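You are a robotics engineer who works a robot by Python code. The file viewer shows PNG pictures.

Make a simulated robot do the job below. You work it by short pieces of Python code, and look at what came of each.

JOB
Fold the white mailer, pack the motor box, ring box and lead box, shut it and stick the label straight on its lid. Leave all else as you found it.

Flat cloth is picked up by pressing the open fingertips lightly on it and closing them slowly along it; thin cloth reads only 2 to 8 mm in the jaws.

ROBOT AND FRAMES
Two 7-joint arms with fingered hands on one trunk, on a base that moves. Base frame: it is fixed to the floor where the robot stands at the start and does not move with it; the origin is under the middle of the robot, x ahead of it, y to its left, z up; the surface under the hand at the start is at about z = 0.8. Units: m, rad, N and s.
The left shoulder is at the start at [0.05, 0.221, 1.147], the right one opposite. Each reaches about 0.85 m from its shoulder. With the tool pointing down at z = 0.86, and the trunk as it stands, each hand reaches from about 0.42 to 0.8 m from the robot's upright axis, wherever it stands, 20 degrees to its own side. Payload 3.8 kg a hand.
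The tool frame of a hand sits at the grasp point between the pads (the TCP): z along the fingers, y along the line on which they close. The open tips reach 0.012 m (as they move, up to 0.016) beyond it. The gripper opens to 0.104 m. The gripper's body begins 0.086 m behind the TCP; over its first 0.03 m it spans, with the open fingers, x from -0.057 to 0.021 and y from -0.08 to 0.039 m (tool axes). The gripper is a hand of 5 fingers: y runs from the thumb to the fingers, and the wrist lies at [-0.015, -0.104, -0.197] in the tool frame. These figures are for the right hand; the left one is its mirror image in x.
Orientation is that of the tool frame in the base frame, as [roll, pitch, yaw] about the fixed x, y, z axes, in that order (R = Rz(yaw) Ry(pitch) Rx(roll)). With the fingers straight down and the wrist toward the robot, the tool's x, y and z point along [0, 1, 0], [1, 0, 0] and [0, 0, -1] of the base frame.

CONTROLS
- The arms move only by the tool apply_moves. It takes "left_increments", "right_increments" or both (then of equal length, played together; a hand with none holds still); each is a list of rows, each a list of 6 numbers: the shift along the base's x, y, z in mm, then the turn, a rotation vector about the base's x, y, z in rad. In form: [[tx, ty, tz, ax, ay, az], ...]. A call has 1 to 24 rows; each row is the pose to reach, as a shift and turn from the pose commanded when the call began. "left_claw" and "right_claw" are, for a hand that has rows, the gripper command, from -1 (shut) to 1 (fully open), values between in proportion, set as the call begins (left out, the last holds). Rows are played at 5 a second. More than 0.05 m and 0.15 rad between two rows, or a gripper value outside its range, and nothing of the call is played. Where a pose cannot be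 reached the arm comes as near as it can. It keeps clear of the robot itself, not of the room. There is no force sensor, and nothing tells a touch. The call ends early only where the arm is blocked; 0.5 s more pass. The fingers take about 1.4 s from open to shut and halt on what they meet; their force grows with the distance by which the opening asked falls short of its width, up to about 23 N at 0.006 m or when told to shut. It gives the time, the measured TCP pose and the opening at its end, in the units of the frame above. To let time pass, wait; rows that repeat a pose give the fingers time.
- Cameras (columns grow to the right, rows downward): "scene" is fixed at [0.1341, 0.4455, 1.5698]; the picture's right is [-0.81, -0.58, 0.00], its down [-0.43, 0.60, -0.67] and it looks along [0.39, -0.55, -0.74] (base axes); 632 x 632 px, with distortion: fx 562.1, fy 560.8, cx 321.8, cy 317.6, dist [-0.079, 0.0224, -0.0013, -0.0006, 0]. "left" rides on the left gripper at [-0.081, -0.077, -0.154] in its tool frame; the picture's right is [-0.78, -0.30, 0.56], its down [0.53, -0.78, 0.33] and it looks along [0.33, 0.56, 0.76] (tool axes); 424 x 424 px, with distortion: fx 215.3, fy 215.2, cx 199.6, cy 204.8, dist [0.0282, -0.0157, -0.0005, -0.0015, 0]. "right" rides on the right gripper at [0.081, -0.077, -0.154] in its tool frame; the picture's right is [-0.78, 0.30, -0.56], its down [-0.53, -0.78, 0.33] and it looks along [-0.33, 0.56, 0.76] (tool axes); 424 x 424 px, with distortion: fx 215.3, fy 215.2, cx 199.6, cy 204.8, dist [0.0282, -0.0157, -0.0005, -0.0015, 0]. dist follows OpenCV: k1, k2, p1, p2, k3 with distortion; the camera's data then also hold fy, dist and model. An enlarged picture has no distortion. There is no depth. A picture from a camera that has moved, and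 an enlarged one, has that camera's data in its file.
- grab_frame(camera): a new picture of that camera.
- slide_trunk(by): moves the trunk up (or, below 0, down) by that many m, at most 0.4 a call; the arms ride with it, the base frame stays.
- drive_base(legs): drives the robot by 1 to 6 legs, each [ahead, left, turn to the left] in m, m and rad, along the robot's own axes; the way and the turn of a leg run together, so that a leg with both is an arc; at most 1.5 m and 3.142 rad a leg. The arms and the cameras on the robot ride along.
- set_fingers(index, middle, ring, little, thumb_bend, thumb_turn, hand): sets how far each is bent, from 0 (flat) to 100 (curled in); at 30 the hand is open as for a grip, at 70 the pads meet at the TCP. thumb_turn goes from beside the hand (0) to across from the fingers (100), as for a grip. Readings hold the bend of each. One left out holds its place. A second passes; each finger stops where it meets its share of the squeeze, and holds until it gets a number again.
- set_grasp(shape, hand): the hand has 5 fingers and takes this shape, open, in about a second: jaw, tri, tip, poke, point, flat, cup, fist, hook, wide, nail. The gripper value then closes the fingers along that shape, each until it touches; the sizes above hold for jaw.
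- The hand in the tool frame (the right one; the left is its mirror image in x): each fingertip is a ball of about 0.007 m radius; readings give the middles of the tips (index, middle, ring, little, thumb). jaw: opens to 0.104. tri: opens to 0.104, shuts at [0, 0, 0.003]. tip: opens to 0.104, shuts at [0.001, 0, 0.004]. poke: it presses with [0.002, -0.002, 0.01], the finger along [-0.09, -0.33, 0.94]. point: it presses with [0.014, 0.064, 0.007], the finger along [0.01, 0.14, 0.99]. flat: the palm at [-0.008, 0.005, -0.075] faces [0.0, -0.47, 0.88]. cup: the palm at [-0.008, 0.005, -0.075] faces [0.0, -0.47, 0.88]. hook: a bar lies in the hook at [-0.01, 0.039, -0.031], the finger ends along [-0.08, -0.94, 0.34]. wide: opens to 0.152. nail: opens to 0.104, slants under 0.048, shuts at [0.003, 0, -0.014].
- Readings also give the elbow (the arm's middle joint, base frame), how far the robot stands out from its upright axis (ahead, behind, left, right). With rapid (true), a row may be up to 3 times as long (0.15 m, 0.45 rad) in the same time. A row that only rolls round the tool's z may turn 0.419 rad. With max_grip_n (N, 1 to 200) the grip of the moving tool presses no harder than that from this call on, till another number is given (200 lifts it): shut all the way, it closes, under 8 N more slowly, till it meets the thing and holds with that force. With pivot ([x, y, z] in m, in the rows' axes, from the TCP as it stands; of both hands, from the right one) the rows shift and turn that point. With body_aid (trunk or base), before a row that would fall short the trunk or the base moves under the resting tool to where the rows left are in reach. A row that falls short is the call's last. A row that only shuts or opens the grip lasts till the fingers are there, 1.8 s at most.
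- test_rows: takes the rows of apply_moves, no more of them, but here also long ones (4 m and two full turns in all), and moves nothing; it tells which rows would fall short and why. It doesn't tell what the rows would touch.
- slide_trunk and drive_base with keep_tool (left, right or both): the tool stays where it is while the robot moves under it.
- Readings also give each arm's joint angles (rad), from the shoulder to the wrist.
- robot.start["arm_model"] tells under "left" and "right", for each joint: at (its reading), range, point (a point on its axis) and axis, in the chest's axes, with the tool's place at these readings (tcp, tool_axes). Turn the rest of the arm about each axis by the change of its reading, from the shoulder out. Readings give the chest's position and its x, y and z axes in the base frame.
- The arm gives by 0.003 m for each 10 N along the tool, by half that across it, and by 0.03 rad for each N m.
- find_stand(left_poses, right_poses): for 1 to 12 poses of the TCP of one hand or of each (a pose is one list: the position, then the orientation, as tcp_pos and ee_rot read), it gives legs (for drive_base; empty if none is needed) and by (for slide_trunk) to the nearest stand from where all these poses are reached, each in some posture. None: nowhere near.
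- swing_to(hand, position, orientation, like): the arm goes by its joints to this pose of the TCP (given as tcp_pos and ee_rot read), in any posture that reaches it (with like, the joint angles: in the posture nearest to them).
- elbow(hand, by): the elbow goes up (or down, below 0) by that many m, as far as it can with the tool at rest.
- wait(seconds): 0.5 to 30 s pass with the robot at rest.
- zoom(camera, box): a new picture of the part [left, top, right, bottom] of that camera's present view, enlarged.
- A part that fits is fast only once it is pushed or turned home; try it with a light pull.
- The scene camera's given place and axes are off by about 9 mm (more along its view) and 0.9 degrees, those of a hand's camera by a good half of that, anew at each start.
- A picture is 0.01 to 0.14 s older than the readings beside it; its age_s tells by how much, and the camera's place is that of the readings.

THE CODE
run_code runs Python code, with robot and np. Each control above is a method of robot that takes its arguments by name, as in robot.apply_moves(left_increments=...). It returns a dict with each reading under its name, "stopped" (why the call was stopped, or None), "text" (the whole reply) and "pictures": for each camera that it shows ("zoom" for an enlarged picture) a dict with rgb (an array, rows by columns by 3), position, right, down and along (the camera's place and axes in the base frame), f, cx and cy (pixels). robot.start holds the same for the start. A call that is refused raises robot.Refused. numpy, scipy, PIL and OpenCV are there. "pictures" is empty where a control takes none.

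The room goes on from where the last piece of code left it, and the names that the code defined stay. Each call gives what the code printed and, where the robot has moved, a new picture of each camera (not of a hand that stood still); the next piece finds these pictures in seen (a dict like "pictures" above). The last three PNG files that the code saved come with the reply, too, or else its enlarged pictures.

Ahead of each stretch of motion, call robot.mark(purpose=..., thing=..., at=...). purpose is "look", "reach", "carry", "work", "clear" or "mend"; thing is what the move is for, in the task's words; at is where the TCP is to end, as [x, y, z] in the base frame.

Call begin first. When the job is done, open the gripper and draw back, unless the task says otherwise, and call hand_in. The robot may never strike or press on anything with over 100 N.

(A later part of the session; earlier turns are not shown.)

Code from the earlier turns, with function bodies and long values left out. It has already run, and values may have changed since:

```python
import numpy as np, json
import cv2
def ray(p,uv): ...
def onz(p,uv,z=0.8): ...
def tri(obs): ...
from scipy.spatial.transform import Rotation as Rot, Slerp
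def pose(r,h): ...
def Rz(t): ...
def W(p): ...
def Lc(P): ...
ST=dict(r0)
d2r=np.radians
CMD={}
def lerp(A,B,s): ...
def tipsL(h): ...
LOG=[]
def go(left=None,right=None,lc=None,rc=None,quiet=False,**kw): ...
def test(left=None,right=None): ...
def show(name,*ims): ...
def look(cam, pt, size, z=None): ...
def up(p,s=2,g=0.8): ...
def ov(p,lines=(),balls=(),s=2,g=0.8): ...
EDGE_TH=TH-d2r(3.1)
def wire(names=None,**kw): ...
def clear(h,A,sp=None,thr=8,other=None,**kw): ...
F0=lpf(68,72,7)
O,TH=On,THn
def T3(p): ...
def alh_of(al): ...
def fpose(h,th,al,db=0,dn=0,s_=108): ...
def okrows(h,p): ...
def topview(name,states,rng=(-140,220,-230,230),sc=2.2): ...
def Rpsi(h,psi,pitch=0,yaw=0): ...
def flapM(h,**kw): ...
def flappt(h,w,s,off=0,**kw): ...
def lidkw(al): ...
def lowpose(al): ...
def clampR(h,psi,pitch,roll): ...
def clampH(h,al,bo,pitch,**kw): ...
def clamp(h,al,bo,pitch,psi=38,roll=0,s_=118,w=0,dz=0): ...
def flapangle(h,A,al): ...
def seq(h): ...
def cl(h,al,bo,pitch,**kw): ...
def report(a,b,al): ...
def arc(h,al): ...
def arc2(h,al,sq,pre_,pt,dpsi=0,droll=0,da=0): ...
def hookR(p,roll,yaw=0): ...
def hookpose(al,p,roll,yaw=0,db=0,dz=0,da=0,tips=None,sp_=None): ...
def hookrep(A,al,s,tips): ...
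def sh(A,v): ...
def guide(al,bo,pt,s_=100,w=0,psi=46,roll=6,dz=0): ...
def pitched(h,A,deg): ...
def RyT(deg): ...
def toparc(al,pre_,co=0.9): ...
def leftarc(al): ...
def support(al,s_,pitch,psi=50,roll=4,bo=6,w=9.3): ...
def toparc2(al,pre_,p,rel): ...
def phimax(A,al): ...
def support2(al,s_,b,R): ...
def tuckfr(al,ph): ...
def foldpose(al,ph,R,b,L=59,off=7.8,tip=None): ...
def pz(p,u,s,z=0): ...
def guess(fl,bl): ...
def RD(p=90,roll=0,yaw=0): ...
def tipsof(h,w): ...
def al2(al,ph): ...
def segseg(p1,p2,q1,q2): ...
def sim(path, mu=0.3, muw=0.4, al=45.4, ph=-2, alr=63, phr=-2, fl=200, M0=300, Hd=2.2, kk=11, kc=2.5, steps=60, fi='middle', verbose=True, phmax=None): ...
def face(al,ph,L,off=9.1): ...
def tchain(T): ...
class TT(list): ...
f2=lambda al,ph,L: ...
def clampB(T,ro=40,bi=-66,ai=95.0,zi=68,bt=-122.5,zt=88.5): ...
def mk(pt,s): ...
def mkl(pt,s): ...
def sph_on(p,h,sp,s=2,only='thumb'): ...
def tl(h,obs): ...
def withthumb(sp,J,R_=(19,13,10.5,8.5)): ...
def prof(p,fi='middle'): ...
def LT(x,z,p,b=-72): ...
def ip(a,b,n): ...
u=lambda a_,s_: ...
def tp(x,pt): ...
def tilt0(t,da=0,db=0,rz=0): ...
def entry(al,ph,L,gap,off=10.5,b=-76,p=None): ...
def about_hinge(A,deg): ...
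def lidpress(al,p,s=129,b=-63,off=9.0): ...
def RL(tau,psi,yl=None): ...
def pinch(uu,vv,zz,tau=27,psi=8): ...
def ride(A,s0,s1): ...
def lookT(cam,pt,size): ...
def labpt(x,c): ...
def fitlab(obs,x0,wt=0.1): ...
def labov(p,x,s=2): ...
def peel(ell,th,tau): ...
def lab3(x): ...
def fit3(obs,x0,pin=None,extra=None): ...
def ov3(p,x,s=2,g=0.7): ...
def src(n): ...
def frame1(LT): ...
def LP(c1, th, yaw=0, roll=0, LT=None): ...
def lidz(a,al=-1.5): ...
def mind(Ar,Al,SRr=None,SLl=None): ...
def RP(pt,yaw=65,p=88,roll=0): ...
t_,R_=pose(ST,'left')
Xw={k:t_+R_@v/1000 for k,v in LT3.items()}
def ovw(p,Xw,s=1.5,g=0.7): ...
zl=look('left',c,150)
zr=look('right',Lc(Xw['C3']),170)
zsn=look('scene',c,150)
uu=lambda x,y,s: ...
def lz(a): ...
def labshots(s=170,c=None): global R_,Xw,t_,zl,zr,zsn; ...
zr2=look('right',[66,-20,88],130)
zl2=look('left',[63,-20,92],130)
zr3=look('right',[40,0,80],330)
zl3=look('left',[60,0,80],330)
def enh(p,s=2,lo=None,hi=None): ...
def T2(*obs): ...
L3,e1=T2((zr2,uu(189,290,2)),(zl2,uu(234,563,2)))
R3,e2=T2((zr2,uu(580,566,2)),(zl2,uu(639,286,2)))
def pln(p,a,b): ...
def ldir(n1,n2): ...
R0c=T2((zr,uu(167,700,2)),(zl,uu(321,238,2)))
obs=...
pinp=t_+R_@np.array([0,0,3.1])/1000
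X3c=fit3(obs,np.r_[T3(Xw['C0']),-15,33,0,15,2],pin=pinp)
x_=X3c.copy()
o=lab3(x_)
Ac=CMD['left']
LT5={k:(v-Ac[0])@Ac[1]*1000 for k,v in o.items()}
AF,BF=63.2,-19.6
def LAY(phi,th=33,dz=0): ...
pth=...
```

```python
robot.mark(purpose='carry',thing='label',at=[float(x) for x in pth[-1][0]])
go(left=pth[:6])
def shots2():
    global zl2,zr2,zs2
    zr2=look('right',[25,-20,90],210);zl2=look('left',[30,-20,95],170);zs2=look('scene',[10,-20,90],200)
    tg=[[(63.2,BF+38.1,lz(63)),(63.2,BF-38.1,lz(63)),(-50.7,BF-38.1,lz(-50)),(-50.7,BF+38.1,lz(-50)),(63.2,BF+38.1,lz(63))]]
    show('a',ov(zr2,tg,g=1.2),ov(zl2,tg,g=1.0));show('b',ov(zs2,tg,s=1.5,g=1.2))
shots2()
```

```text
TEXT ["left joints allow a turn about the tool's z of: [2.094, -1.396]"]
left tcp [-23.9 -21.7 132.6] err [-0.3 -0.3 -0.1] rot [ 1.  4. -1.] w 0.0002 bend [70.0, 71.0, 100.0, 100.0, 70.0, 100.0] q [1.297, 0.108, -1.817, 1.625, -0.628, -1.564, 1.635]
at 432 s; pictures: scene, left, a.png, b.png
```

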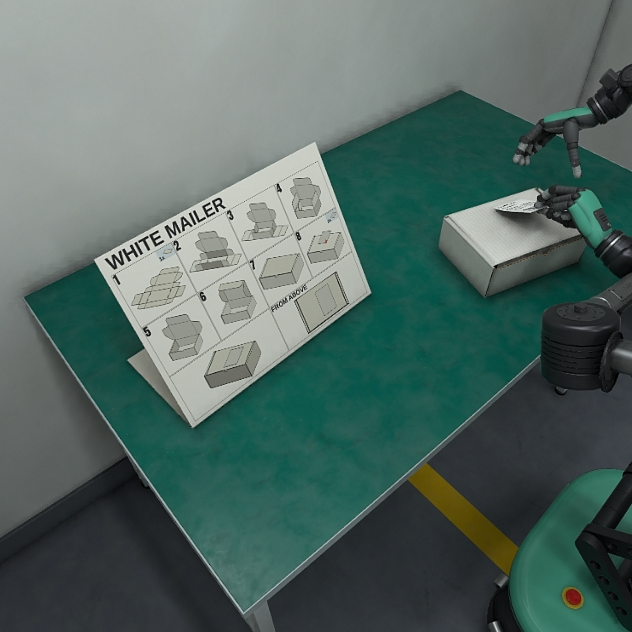

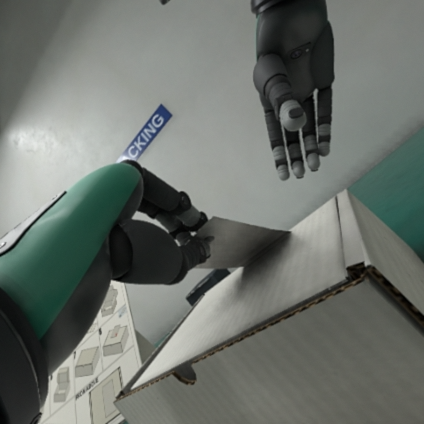

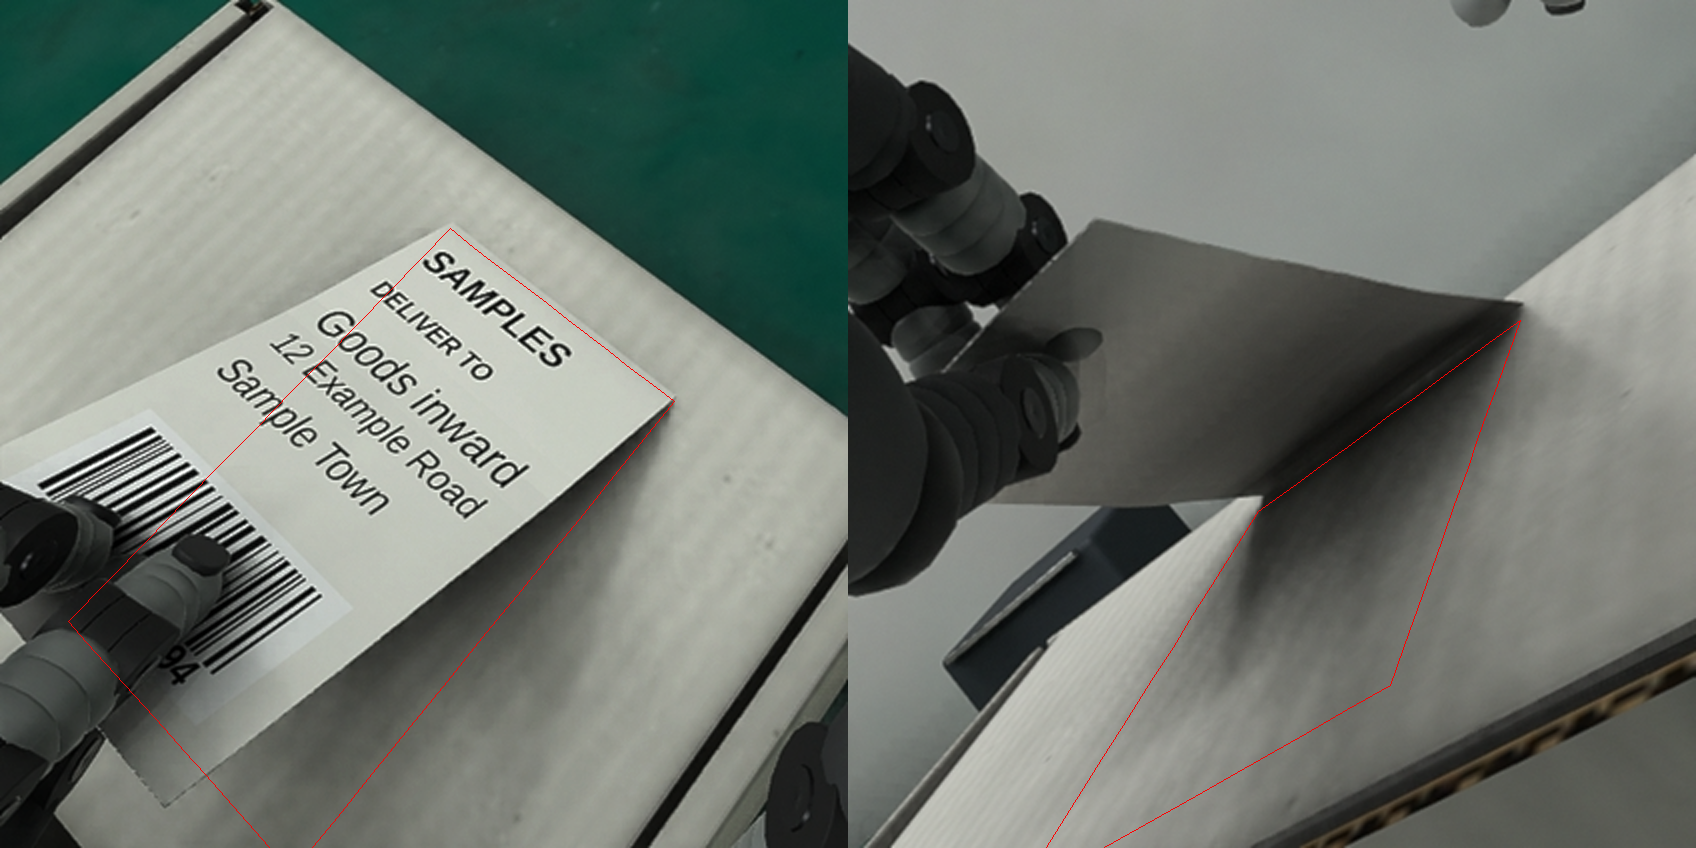

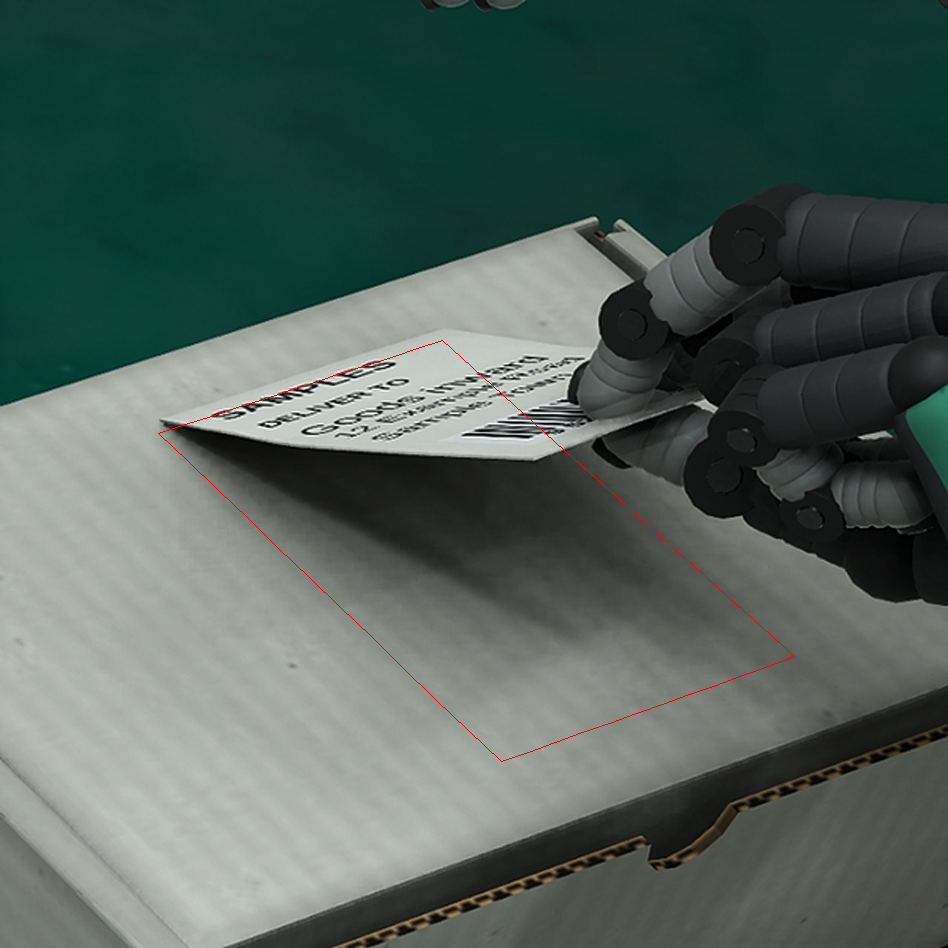

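```python
rest=pth[6:-1]+[LAY(7,32)]
go(left=rest)
shots2()
```

```text
TEXT ["left joints allow a turn about the tool's z of: [2.269, -1.396]"]
left tcp [-33.8 -22.6 103.9] err [-0.4 -1.2  0.2] rot [ 4.  8. -0.] w 0.0002 bend [70.0, 71.0, 100.0, 100.0, 70.0, 100.0] q [1.257, 0.096, -1.871, 1.585, -0.677, -1.588, 1.691]
at 433 s; pictures: scene, left, a.png, b.png
```

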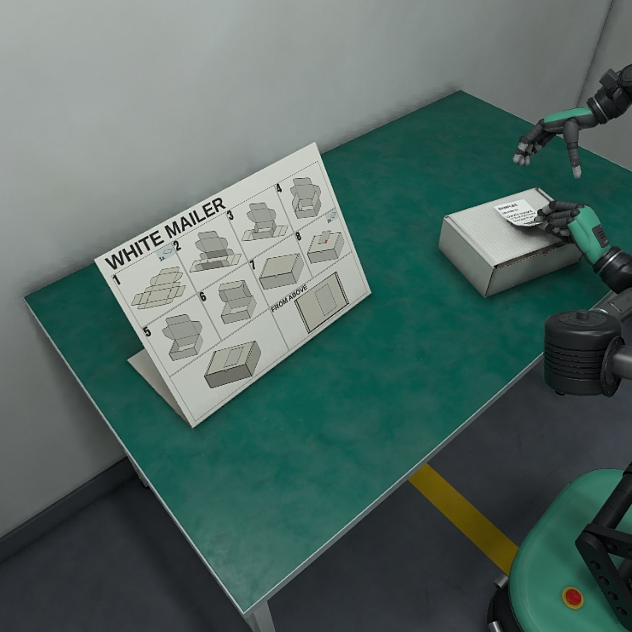

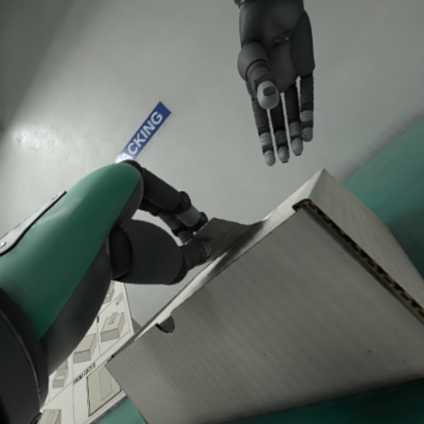

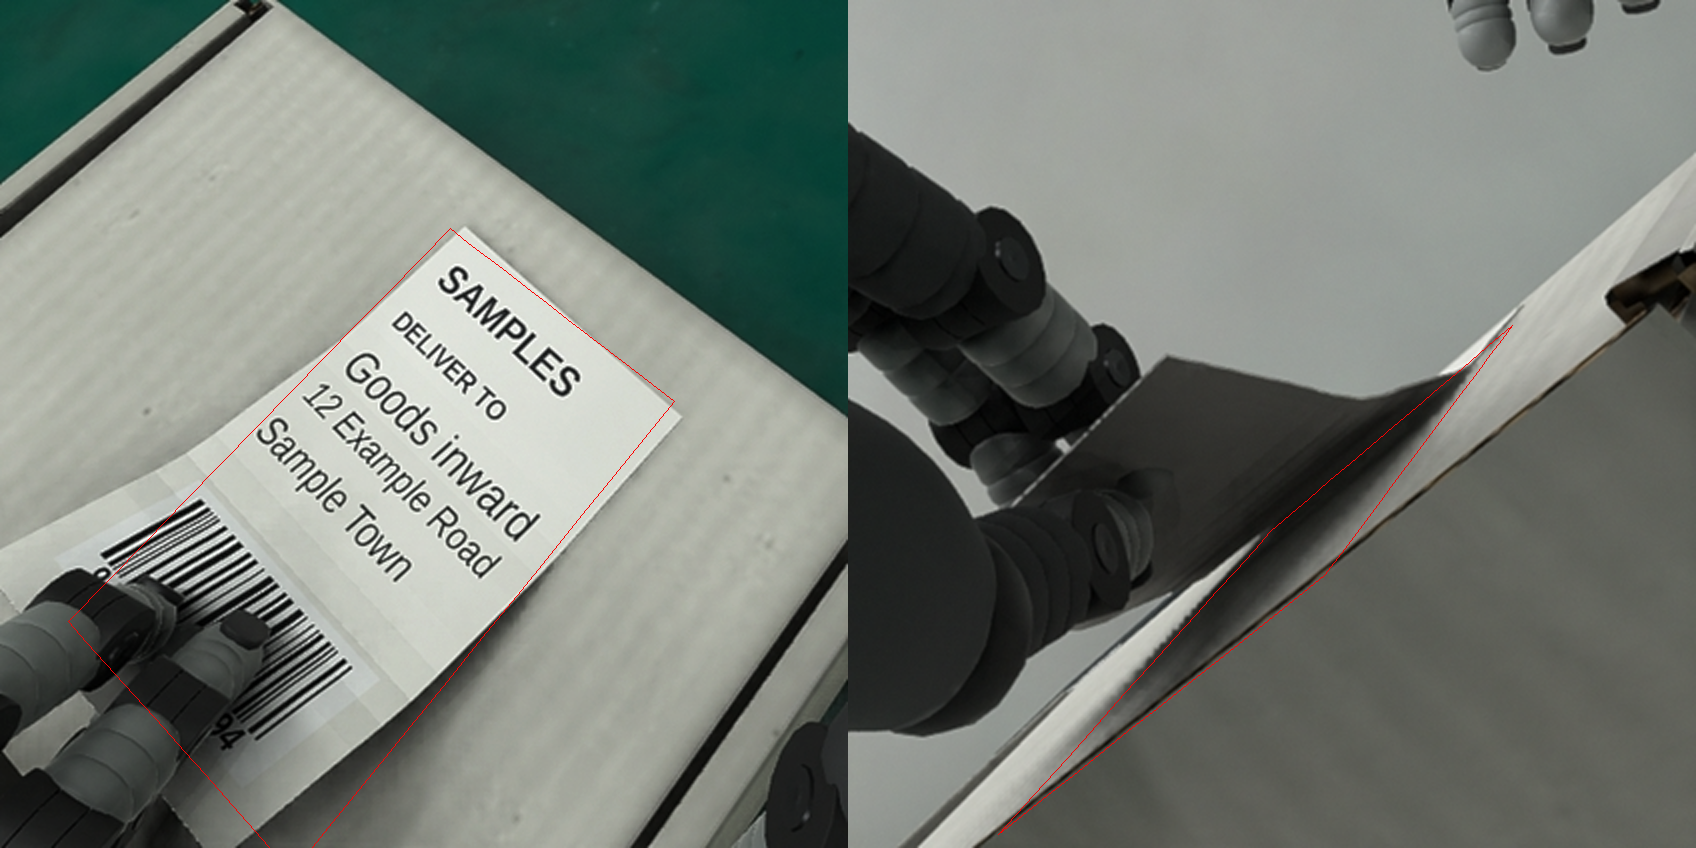

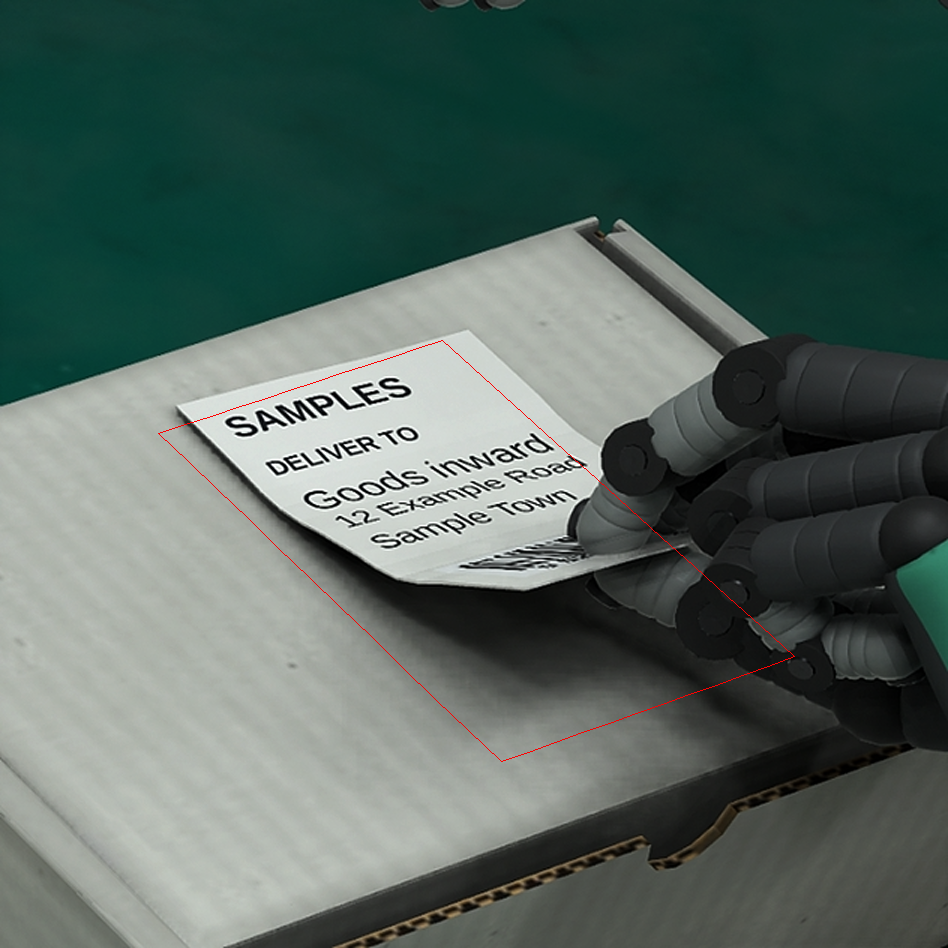

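```python
L3=T2((zr2,uu(465,226,2)),(zs2,uu(176,406,1.5)));R3=T2((zr2,uu(682,414,2)),(zs2,uu(467,331,1.5)));print(L3,R3)
def onlid(p,uv,dz=1.5):
    X=Lc(onz(p,np.array(uv),O[2]+0.080)[0])
    for _ in range(3): X=Lc(onz(p,np.array(uv),O[2]+(lz(X[0])+dz)/1000)[0])
    return X
for p,a,b in((zr2,uu(465,226,2),uu(682,414,2)),(zs2,uu(176,406,1.5),uu(467,331,1.5))):
    A_,B_=onlid(p,a),onlid(p,b);d=A_-B_;print(A_.round(1),B_.round(1),np.linalg.norm(d).round(1),'yaw',np.degrees(-d[0]/d[1]).round(2))
pinp=pose(ST,'left')[0]+pose(ST,'left')[1]@np.array([0,0,3.1])/1000
obs=[(zr2,uu(465,226,2),'L3'),(zr2,uu(682,414,2),'R3'),(zs2,uu(176,406,1.5),'L3'),(zs2,uu(467,331,1.5),'R3'),(zs2,uu(526,589,1.5),'L0'),(zl2,uu(319,355,2),'R0'),(zl2,uu(676,305,2),'R3')]
X3d=fit3(obs,np.r_[T3(W([-44,-20,110])),-15,33,0,-20,-12],pin=pinp);o=lab3(X3d);print({k:Lc(v).round(1) for k,v in o.items()})
show('a',ovw(zr2,o,2,1.2),ovw(zl2,o,2,1.0));show('b',ovw(zs2,o,1.5,1.2))
print(ST['left_fingertips'])
```

```text
(array([65.451, 13.245, 83.169]), array([0., 0.])) (array([ 61.53 , -62.138,  81.614]), array([0.3, 0.3]))
[65.7 14.7 81. ] [ 61.9 -61.7  80.8] 76.5 yaw -2.9
[67.5 11.  81. ] [ 62.  -63.1  80.8] 74.3 yaw -4.3
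[151.5  19.7 110.6 -16.5  33.5   2.4 -21.7 -12.3] res [-0.4 -0.2  0.6  0.6 -0.  -0.2 -0.3  0.2 -0.2  0.4 -0.1 -0.5 -0.1 -0.  -0.  -0.  -0. ]
{'L0': array([-41.4,  17.5, 112. ]), 'R0': array([-44.9, -58.6, 109.3]), 'C0': array([-43.2, -20.6, 110.6]), 'L1': array([-9.7, 16.7, 91. ]), 'R1': array([-13.3, -59.3,  88.3]), 'C1': array([-11.5, -21.3,  89.7]), 'L2': array([27.4, 15.3, 83.2]), 'R2': array([ 23.9, -60.8,  80.6]), 'C2': array([ 25.6, -22.8,  81.9]), 'L3': array([65.3, 13.5, 83.6]), 'R3': array([ 61.8, -62.6,  80.9]), 'C3': array([ 63.6, -24.6,  82.2])}
[[-0.008, 0.0054, 0.0036], [0.0093, 0.0056, 0.0026], [0.0249, -0.0044, -0.0662], [0.0373, -0.0063, -0.0712], [0.0004, -0.0059, 0.0031]]
at 433 s; pictures: a.png, b.png
```

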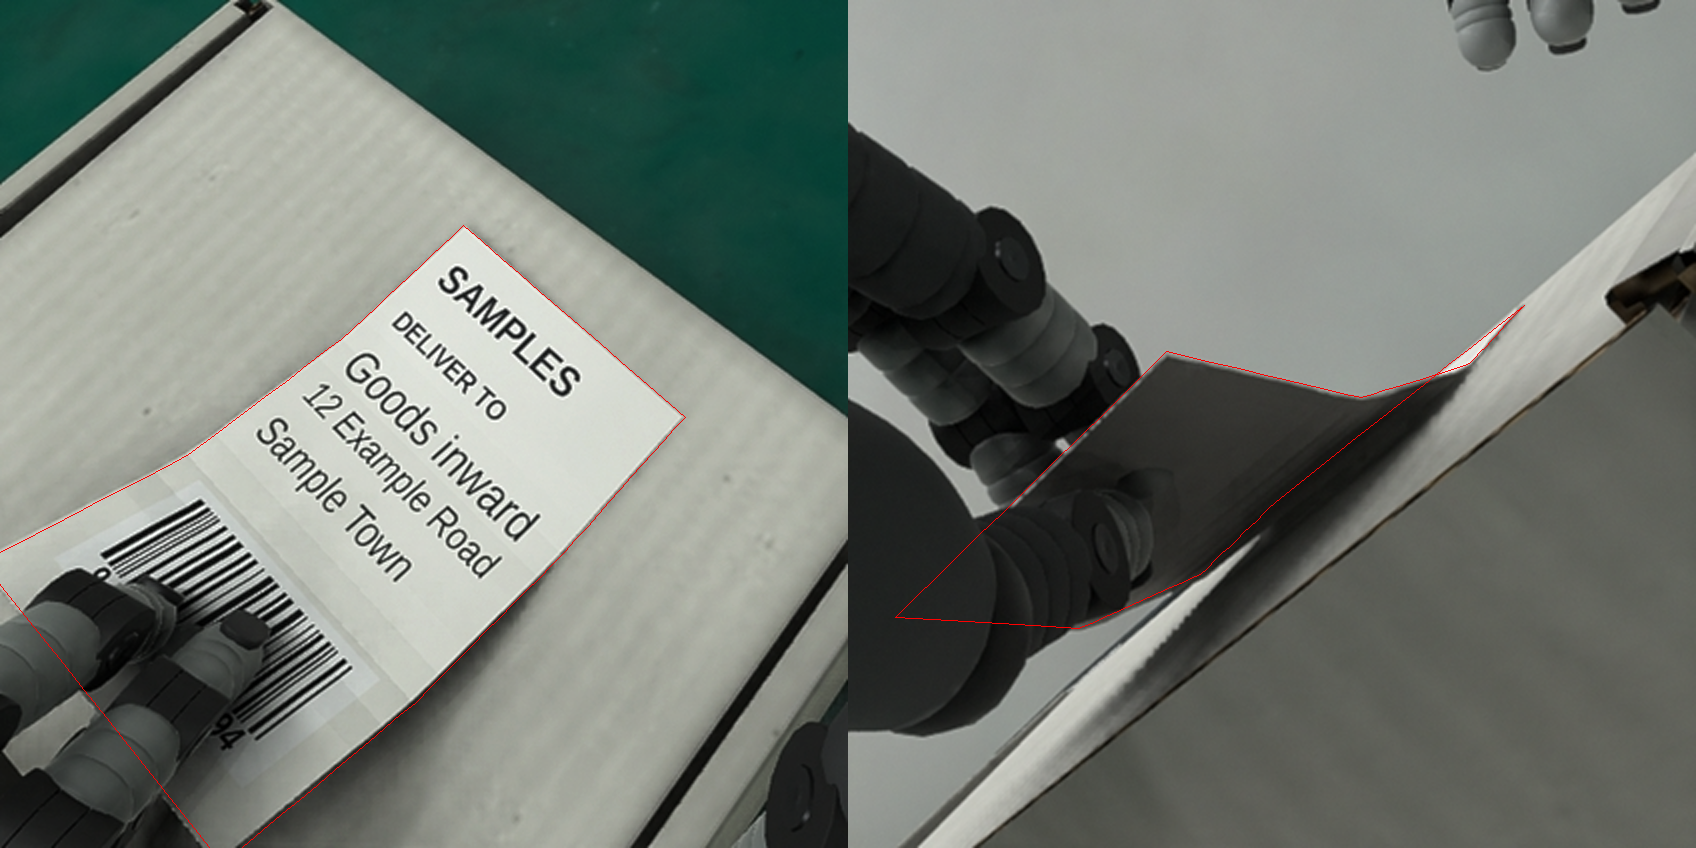

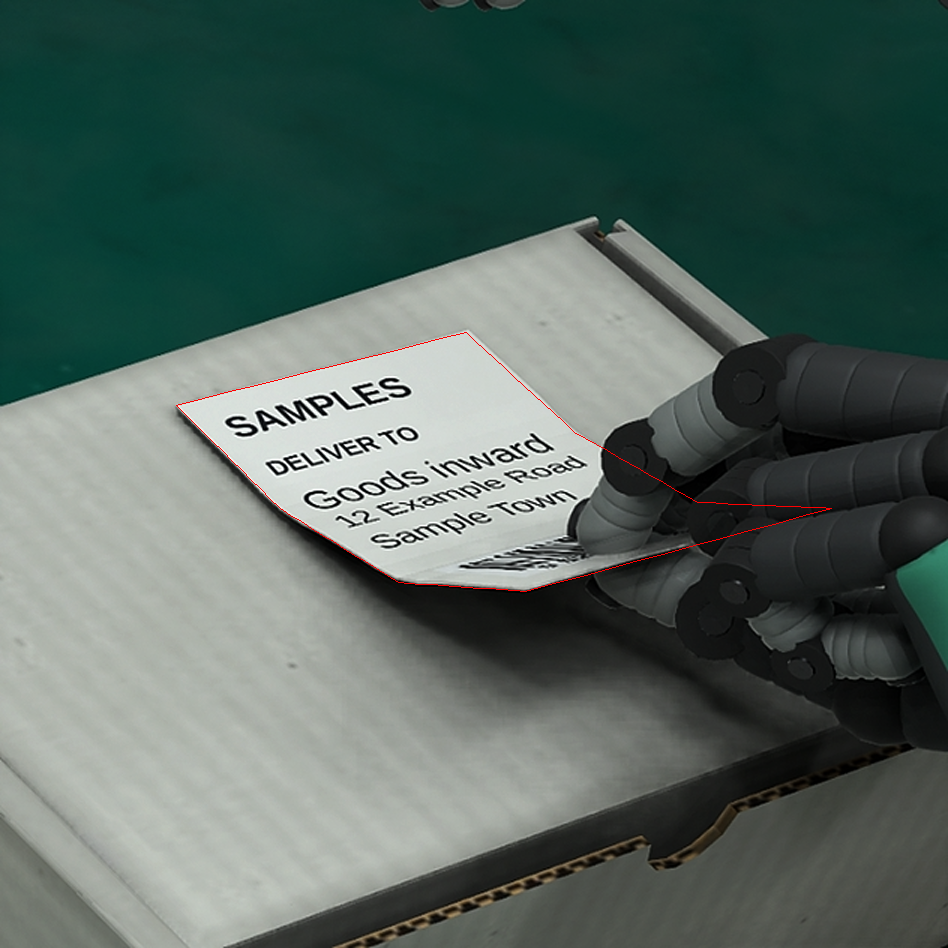

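```python
def labframe(o):
    ex=o['C1']-o['C0'];ex/=np.linalg.norm(ex);ey=o['L0']-o['R0'];ey/=np.linalg.norm(ey);return np.c_[ex,ey,np.cross(ex,ey)]
def straighten(x,zc3=None,yawcorr=0):
    o=lab3(x);xd=x.copy();xd[3]=np.degrees(TH-EDGE_TH)+yawcorr;xd[5]=0;od=lab3(xd)
    Q=labframe(od)@labframe(o).T;c3=W([AF,BF,Lc(o['C3'])[2] if zc3 is None else zc3])
    A=CMD['left'];return (c3+Q@(A[0]-o['C3']),Q@A[1])
A=straighten(X3d,81.5,0.1);print(Lc(A[0]).round(1),np.degrees(Rot.from_matrix(A[1]@CMD['left'][1].T).as_rotvec()@Rz(TH)).round(2),clear('left',A,thr=12,lid=97.2))
robot.mark(purpose='carry',thing='label',at=[float(x) for x in A[0]])
go(left=[lerp(CMD['left'],A,.5),A])
shots2()
```

```text
[-33.8 -20.4 103. ] [-2.03  0.02  2.78] ['f:thumb1 8', 'lid:thumb2 9']
TEXT ["left joints allow a turn about the tool's z of: [2.269, -1.222]"]
left tcp [-34.4 -22.3 104.9] err [-0.6 -1.9  1.9] rot [10.  4. -5.] w 0.0002 bend [70.0, 71.0, 100.0, 100.0, 70.0, 100.0] q [1.232, 0.072, -1.852, 1.557, -0.677, -1.625, 1.696]
at 434 s; pictures: scene, left, a.png, b.png
```

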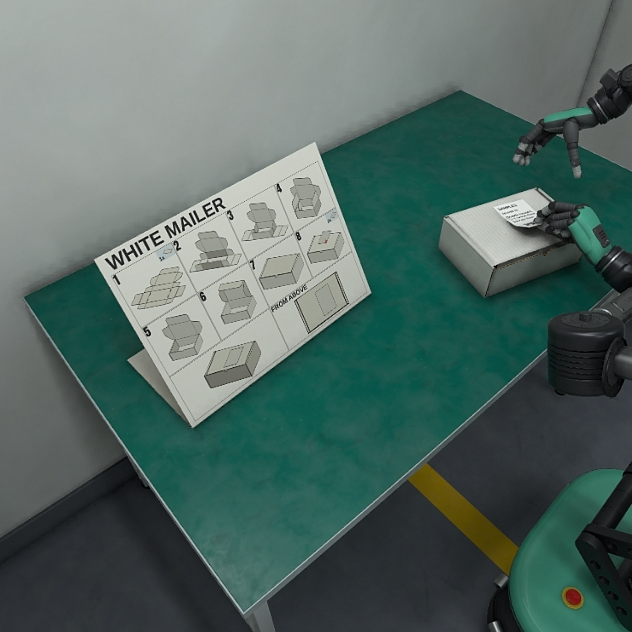

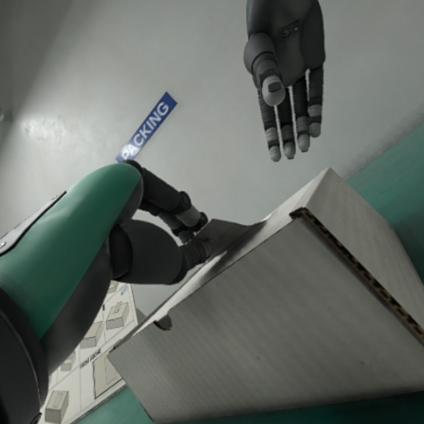

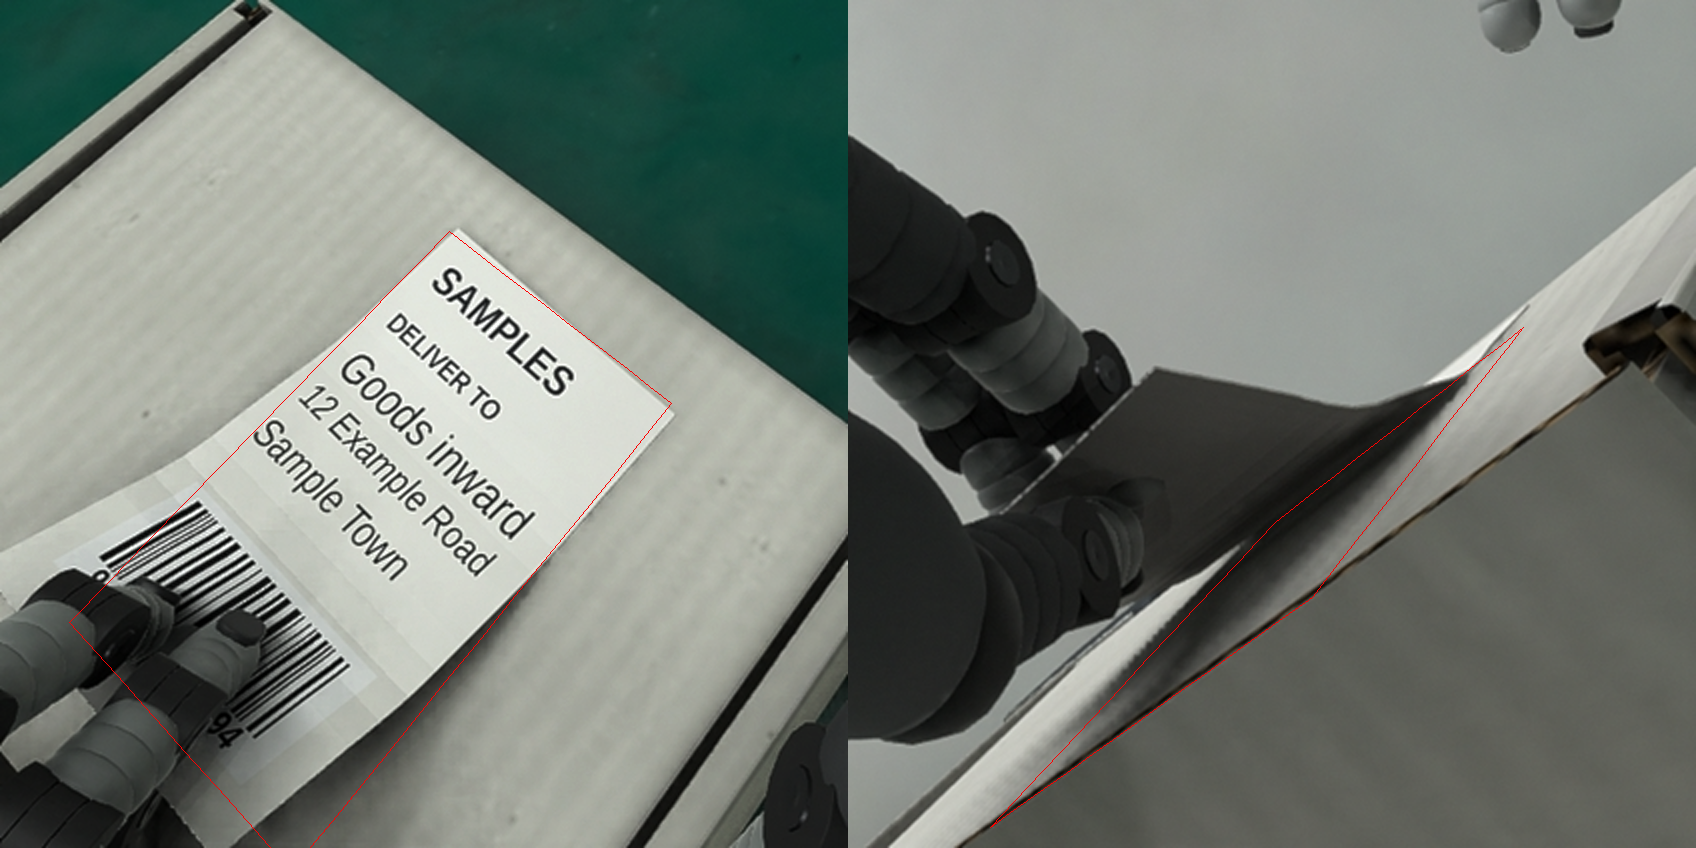

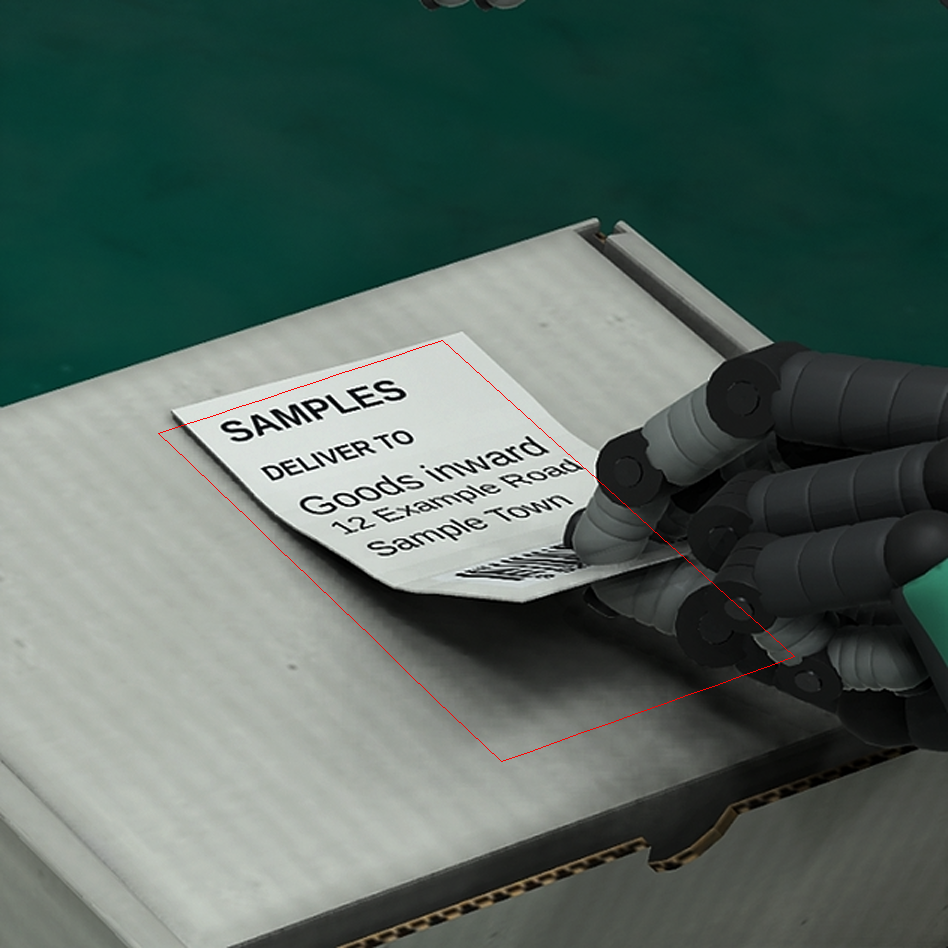

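```python
zrA=look('right',[66,-22,81],125);zsA=look('scene',[50,-22,81],170);zlA=look('left',[45,-45,82],110);zlB=look('left',[-50,-25,85],110)
show('a',enh(zrA,2,110,235),up(zsA,848/632,1.2));show('b',up(zlA,2,0.7),up(zlB,2,0.6))
print(ST['left_fingertips'],tipsL('left').round(1));print(clear('left',pose(ST,'left'),thr=12,lid=97.2))
```

```text
[[-0.008, 0.0054, 0.0036], [0.0093, 0.0056, 0.0026], [0.0249, -0.0044, -0.0662], [0.0373, -0.0063, -0.0712], [0.0004, -0.0059, 0.0031]] [[ -26.6  -28.7  106.9]
 [ -32.3  -12.6  110.2]
 [ -99.2  -20.3  133.6]
 [-107.8  -10.2  135.9]
 [ -34.6  -20.9   98.4]]
['f:thumb1 10', 'lid:thumb2 11']
at 434 s; pictures: a.png, b.png
```

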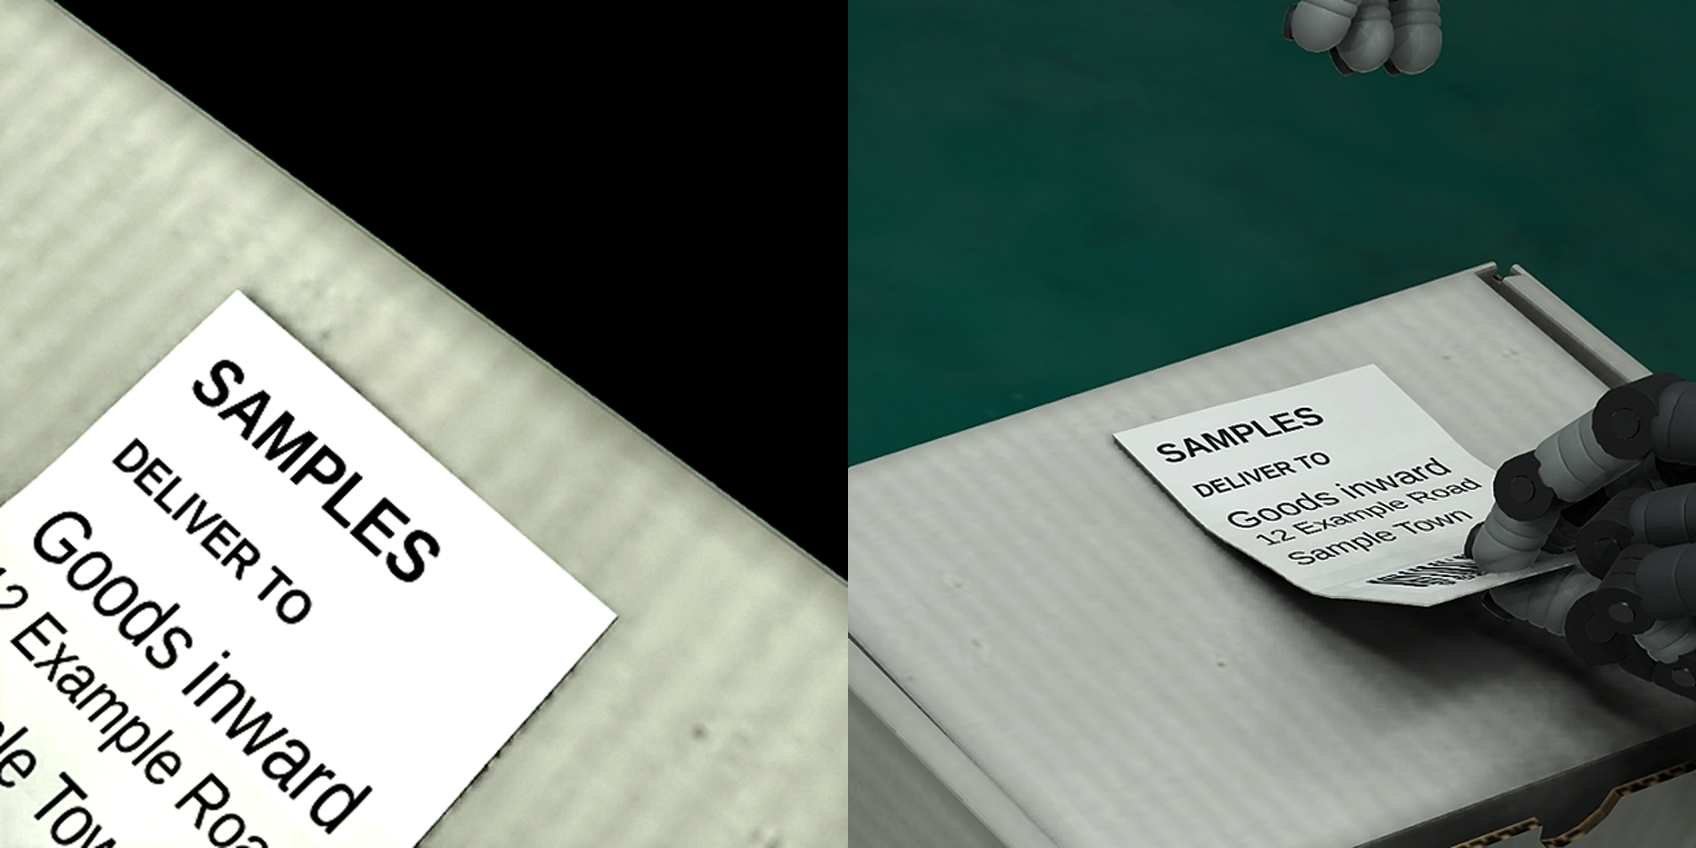

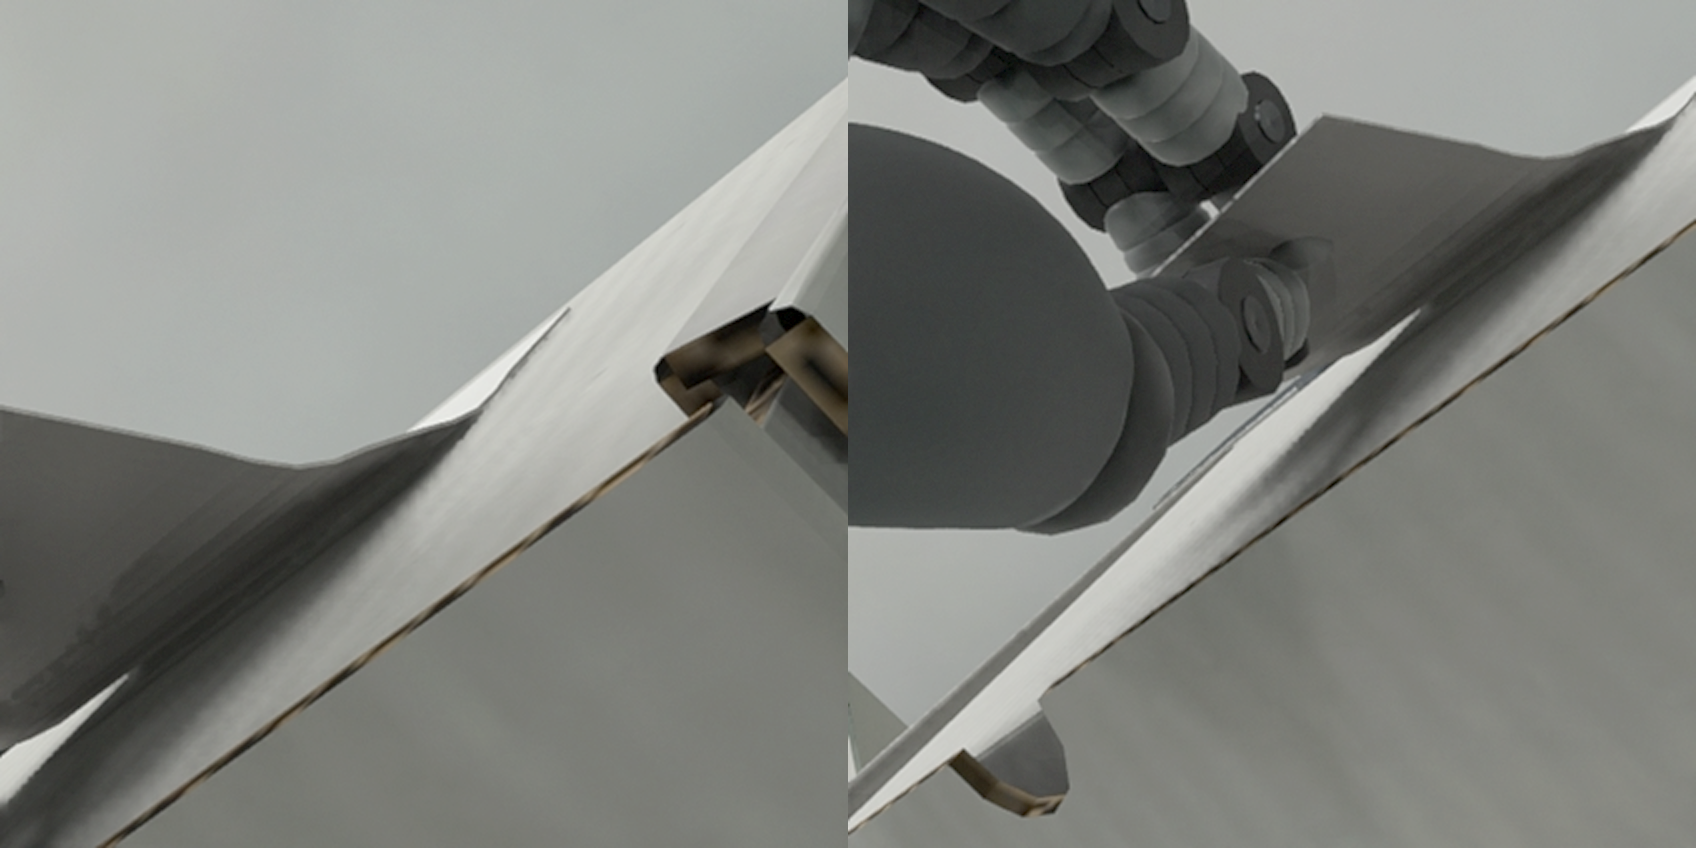

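```python
sS=848/632
def yawon(p,a,b,dza=1.5,dzb=1.5):
    A_,B_=onlid(p,a,dza),onlid(p,b,dzb);d=A_-B_;return A_.round(1),B_.round(1),np.linalg.norm(d).round(1),'yaw',np.degrees(-d[0]/d[1]).round(2)
print(yawon(zrA,uu(238,290,2),uu(617,616,2),3,1.5),yawon(zrA,uu(54,0,2),uu(848,581,2),0,0))
print(T2((zrA,uu(238,290,2)),(zsA,uu(265,434,sS))),T2((zrA,uu(617,616,2)),(zsA,uu(525,364,sS))))
t_,R_=pose(ST,'left');pinp=t_+R_@np.array([0,0,3.1])/1000
obs=[(zrA,uu(238,290,2),'L3'),(zrA,uu(617,616,2),'R3'),(zsA,uu(265,434,sS),'L3'),(zsA,uu(525,364,sS),'R3'),(zsA,uu(580,606,sS),'L0'),(zlB,uu(475,115,2),'R0'),(zlA,uu(571,307,2),'R3'),(zlA,uu(301,468,2),'R1')]
X3e=fit3(obs,X3d,pin=pinp);oe=lab3(X3e);print({k:Lc(v).round(1) for k,v in oe.items()})
tp,Rp=pose(LOG[-2][1],'left');th_,Rh=pose(LOG[-4][1],'left')
for nm,x,(t,R) in(('hover',X3c,(th_,Rh)),('laid',X3d,(tp,Rp)),('now',X3e,(t_,R_))):
    o=lab3(x);F=R.T@labframe(o)
    if nm=='hover':F0=F
    print(nm,np.degrees(Rot.from_matrix(F0.T@F).as_rotvec()).round(1),{k:((o[k]-t)@R*1000).round(1) for k in('C0','R0','L0')})
print(np.degrees(Rot.from_matrix(R_@Rp.T).as_rotvec()@Rz(TH)).round(2))
```

```text
(array([64.9, 15. , 82.4]), array([ 61.5, -60.8,  80.8]), np.float64(75.9), 'yaw', np.float64(-2.58)) (array([83.6, 79.3, 80.1]), array([ 83.4, -82.5,  80.1]), np.float64(161.8), 'yaw', np.float64(-0.09))
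(array([64.87 , 14.687, 82.953]), array([0., 0.])) (array([ 61.461, -60.978,  81.548]), array([0.1, 0.1]))
[151.2  20.6 110.  -16.8  32.4   1.1 -19.8 -14.1] res [-0.   0.1  0.7 -0.1  0.1  0.2  0.3 -0.4 -0.  -0.3  0.1  0.2 -0.4  0.7 -0.3  0.   0.5  0.  -0. ]
{'L0': array([-42.2,  18.3, 110.6]), 'R0': array([-45.1, -57.8, 109.4]), 'C0': array([-43.7, -19.8, 110. ]), 'L1': array([-10.2,  17.4,  90.2]), 'R1': array([-13.1, -58.7,  89. ]), 'C1': array([-11.7, -20.7,  89.6]), 'L2': array([26.8, 16.1, 81.9]), 'R2': array([ 23.9, -60. ,  80.7]), 'C2': array([ 25.4, -22. ,  81.3]), 'L3': array([64.7, 14.6, 82.9]), 'R3': array([ 61.8, -61.5,  81.7]), 'C3': array([ 63.3, -23.4,  82.3])}
hover [0. 0. 0.] {'C0': array([  5.3,   1.2, -10.3]), 'R0': array([-30.9,   3. , -22.1]), 'L0': array([41.5, -0.6,  1.4])}
laid [ 3.   0.9 -0.8] {'C0': array([  5.5,   1.5, -10.3]), 'R0': array([-30.5,   1.4, -22.7]), 'L0': array([41.5,  1.6,  2.2])}
now [ 4.6  0.1 -2.2] {'C0': array([ 5.8,  0.2, -9.2]), 'R0': array([-29.8,  -0.9, -22.6]), 'L0': array([41.5,  1.3,  4.2])}
[-1.72 -0.25  2.5 ]
at 434 s; pictures: none, as the robot has not moved
```

```python
A=sh(CMD['left'],[0.3,-4.2,0])
robot.mark(purpose='work',thing='label',at=[float(x) for x in A[0]])
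go(left=[lerp(CMD['left'],A,.5),A])
def shots3():
    global zrA,zsA,zlB
    zrA=look('right',[66,-22,81],125);zsA=look('scene',[50,-22,81],170);zlB=look('left',[-20,-35,88],150)
    show('a',enh(zrA,2,110,235),up(zsA,848/632,1.2));show('b',up(zlB,2,0.6))
shots3()
```

```text
TEXT ["left joints allow a turn about the tool's z of: [2.269, -1.222]"]
left tcp [-34.  -26.7 102.9] err [-0.5 -2.1 -0.1] rot [12.  2. -1.] w 0.0002 bend [70.0, 71.0, 100.0, 100.0, 70.0, 100.0] q [1.229, 0.056, -1.848, 1.543, -0.677, -1.625, 1.693]
at 435 s; pictures: scene, left, a.png, b.png
```

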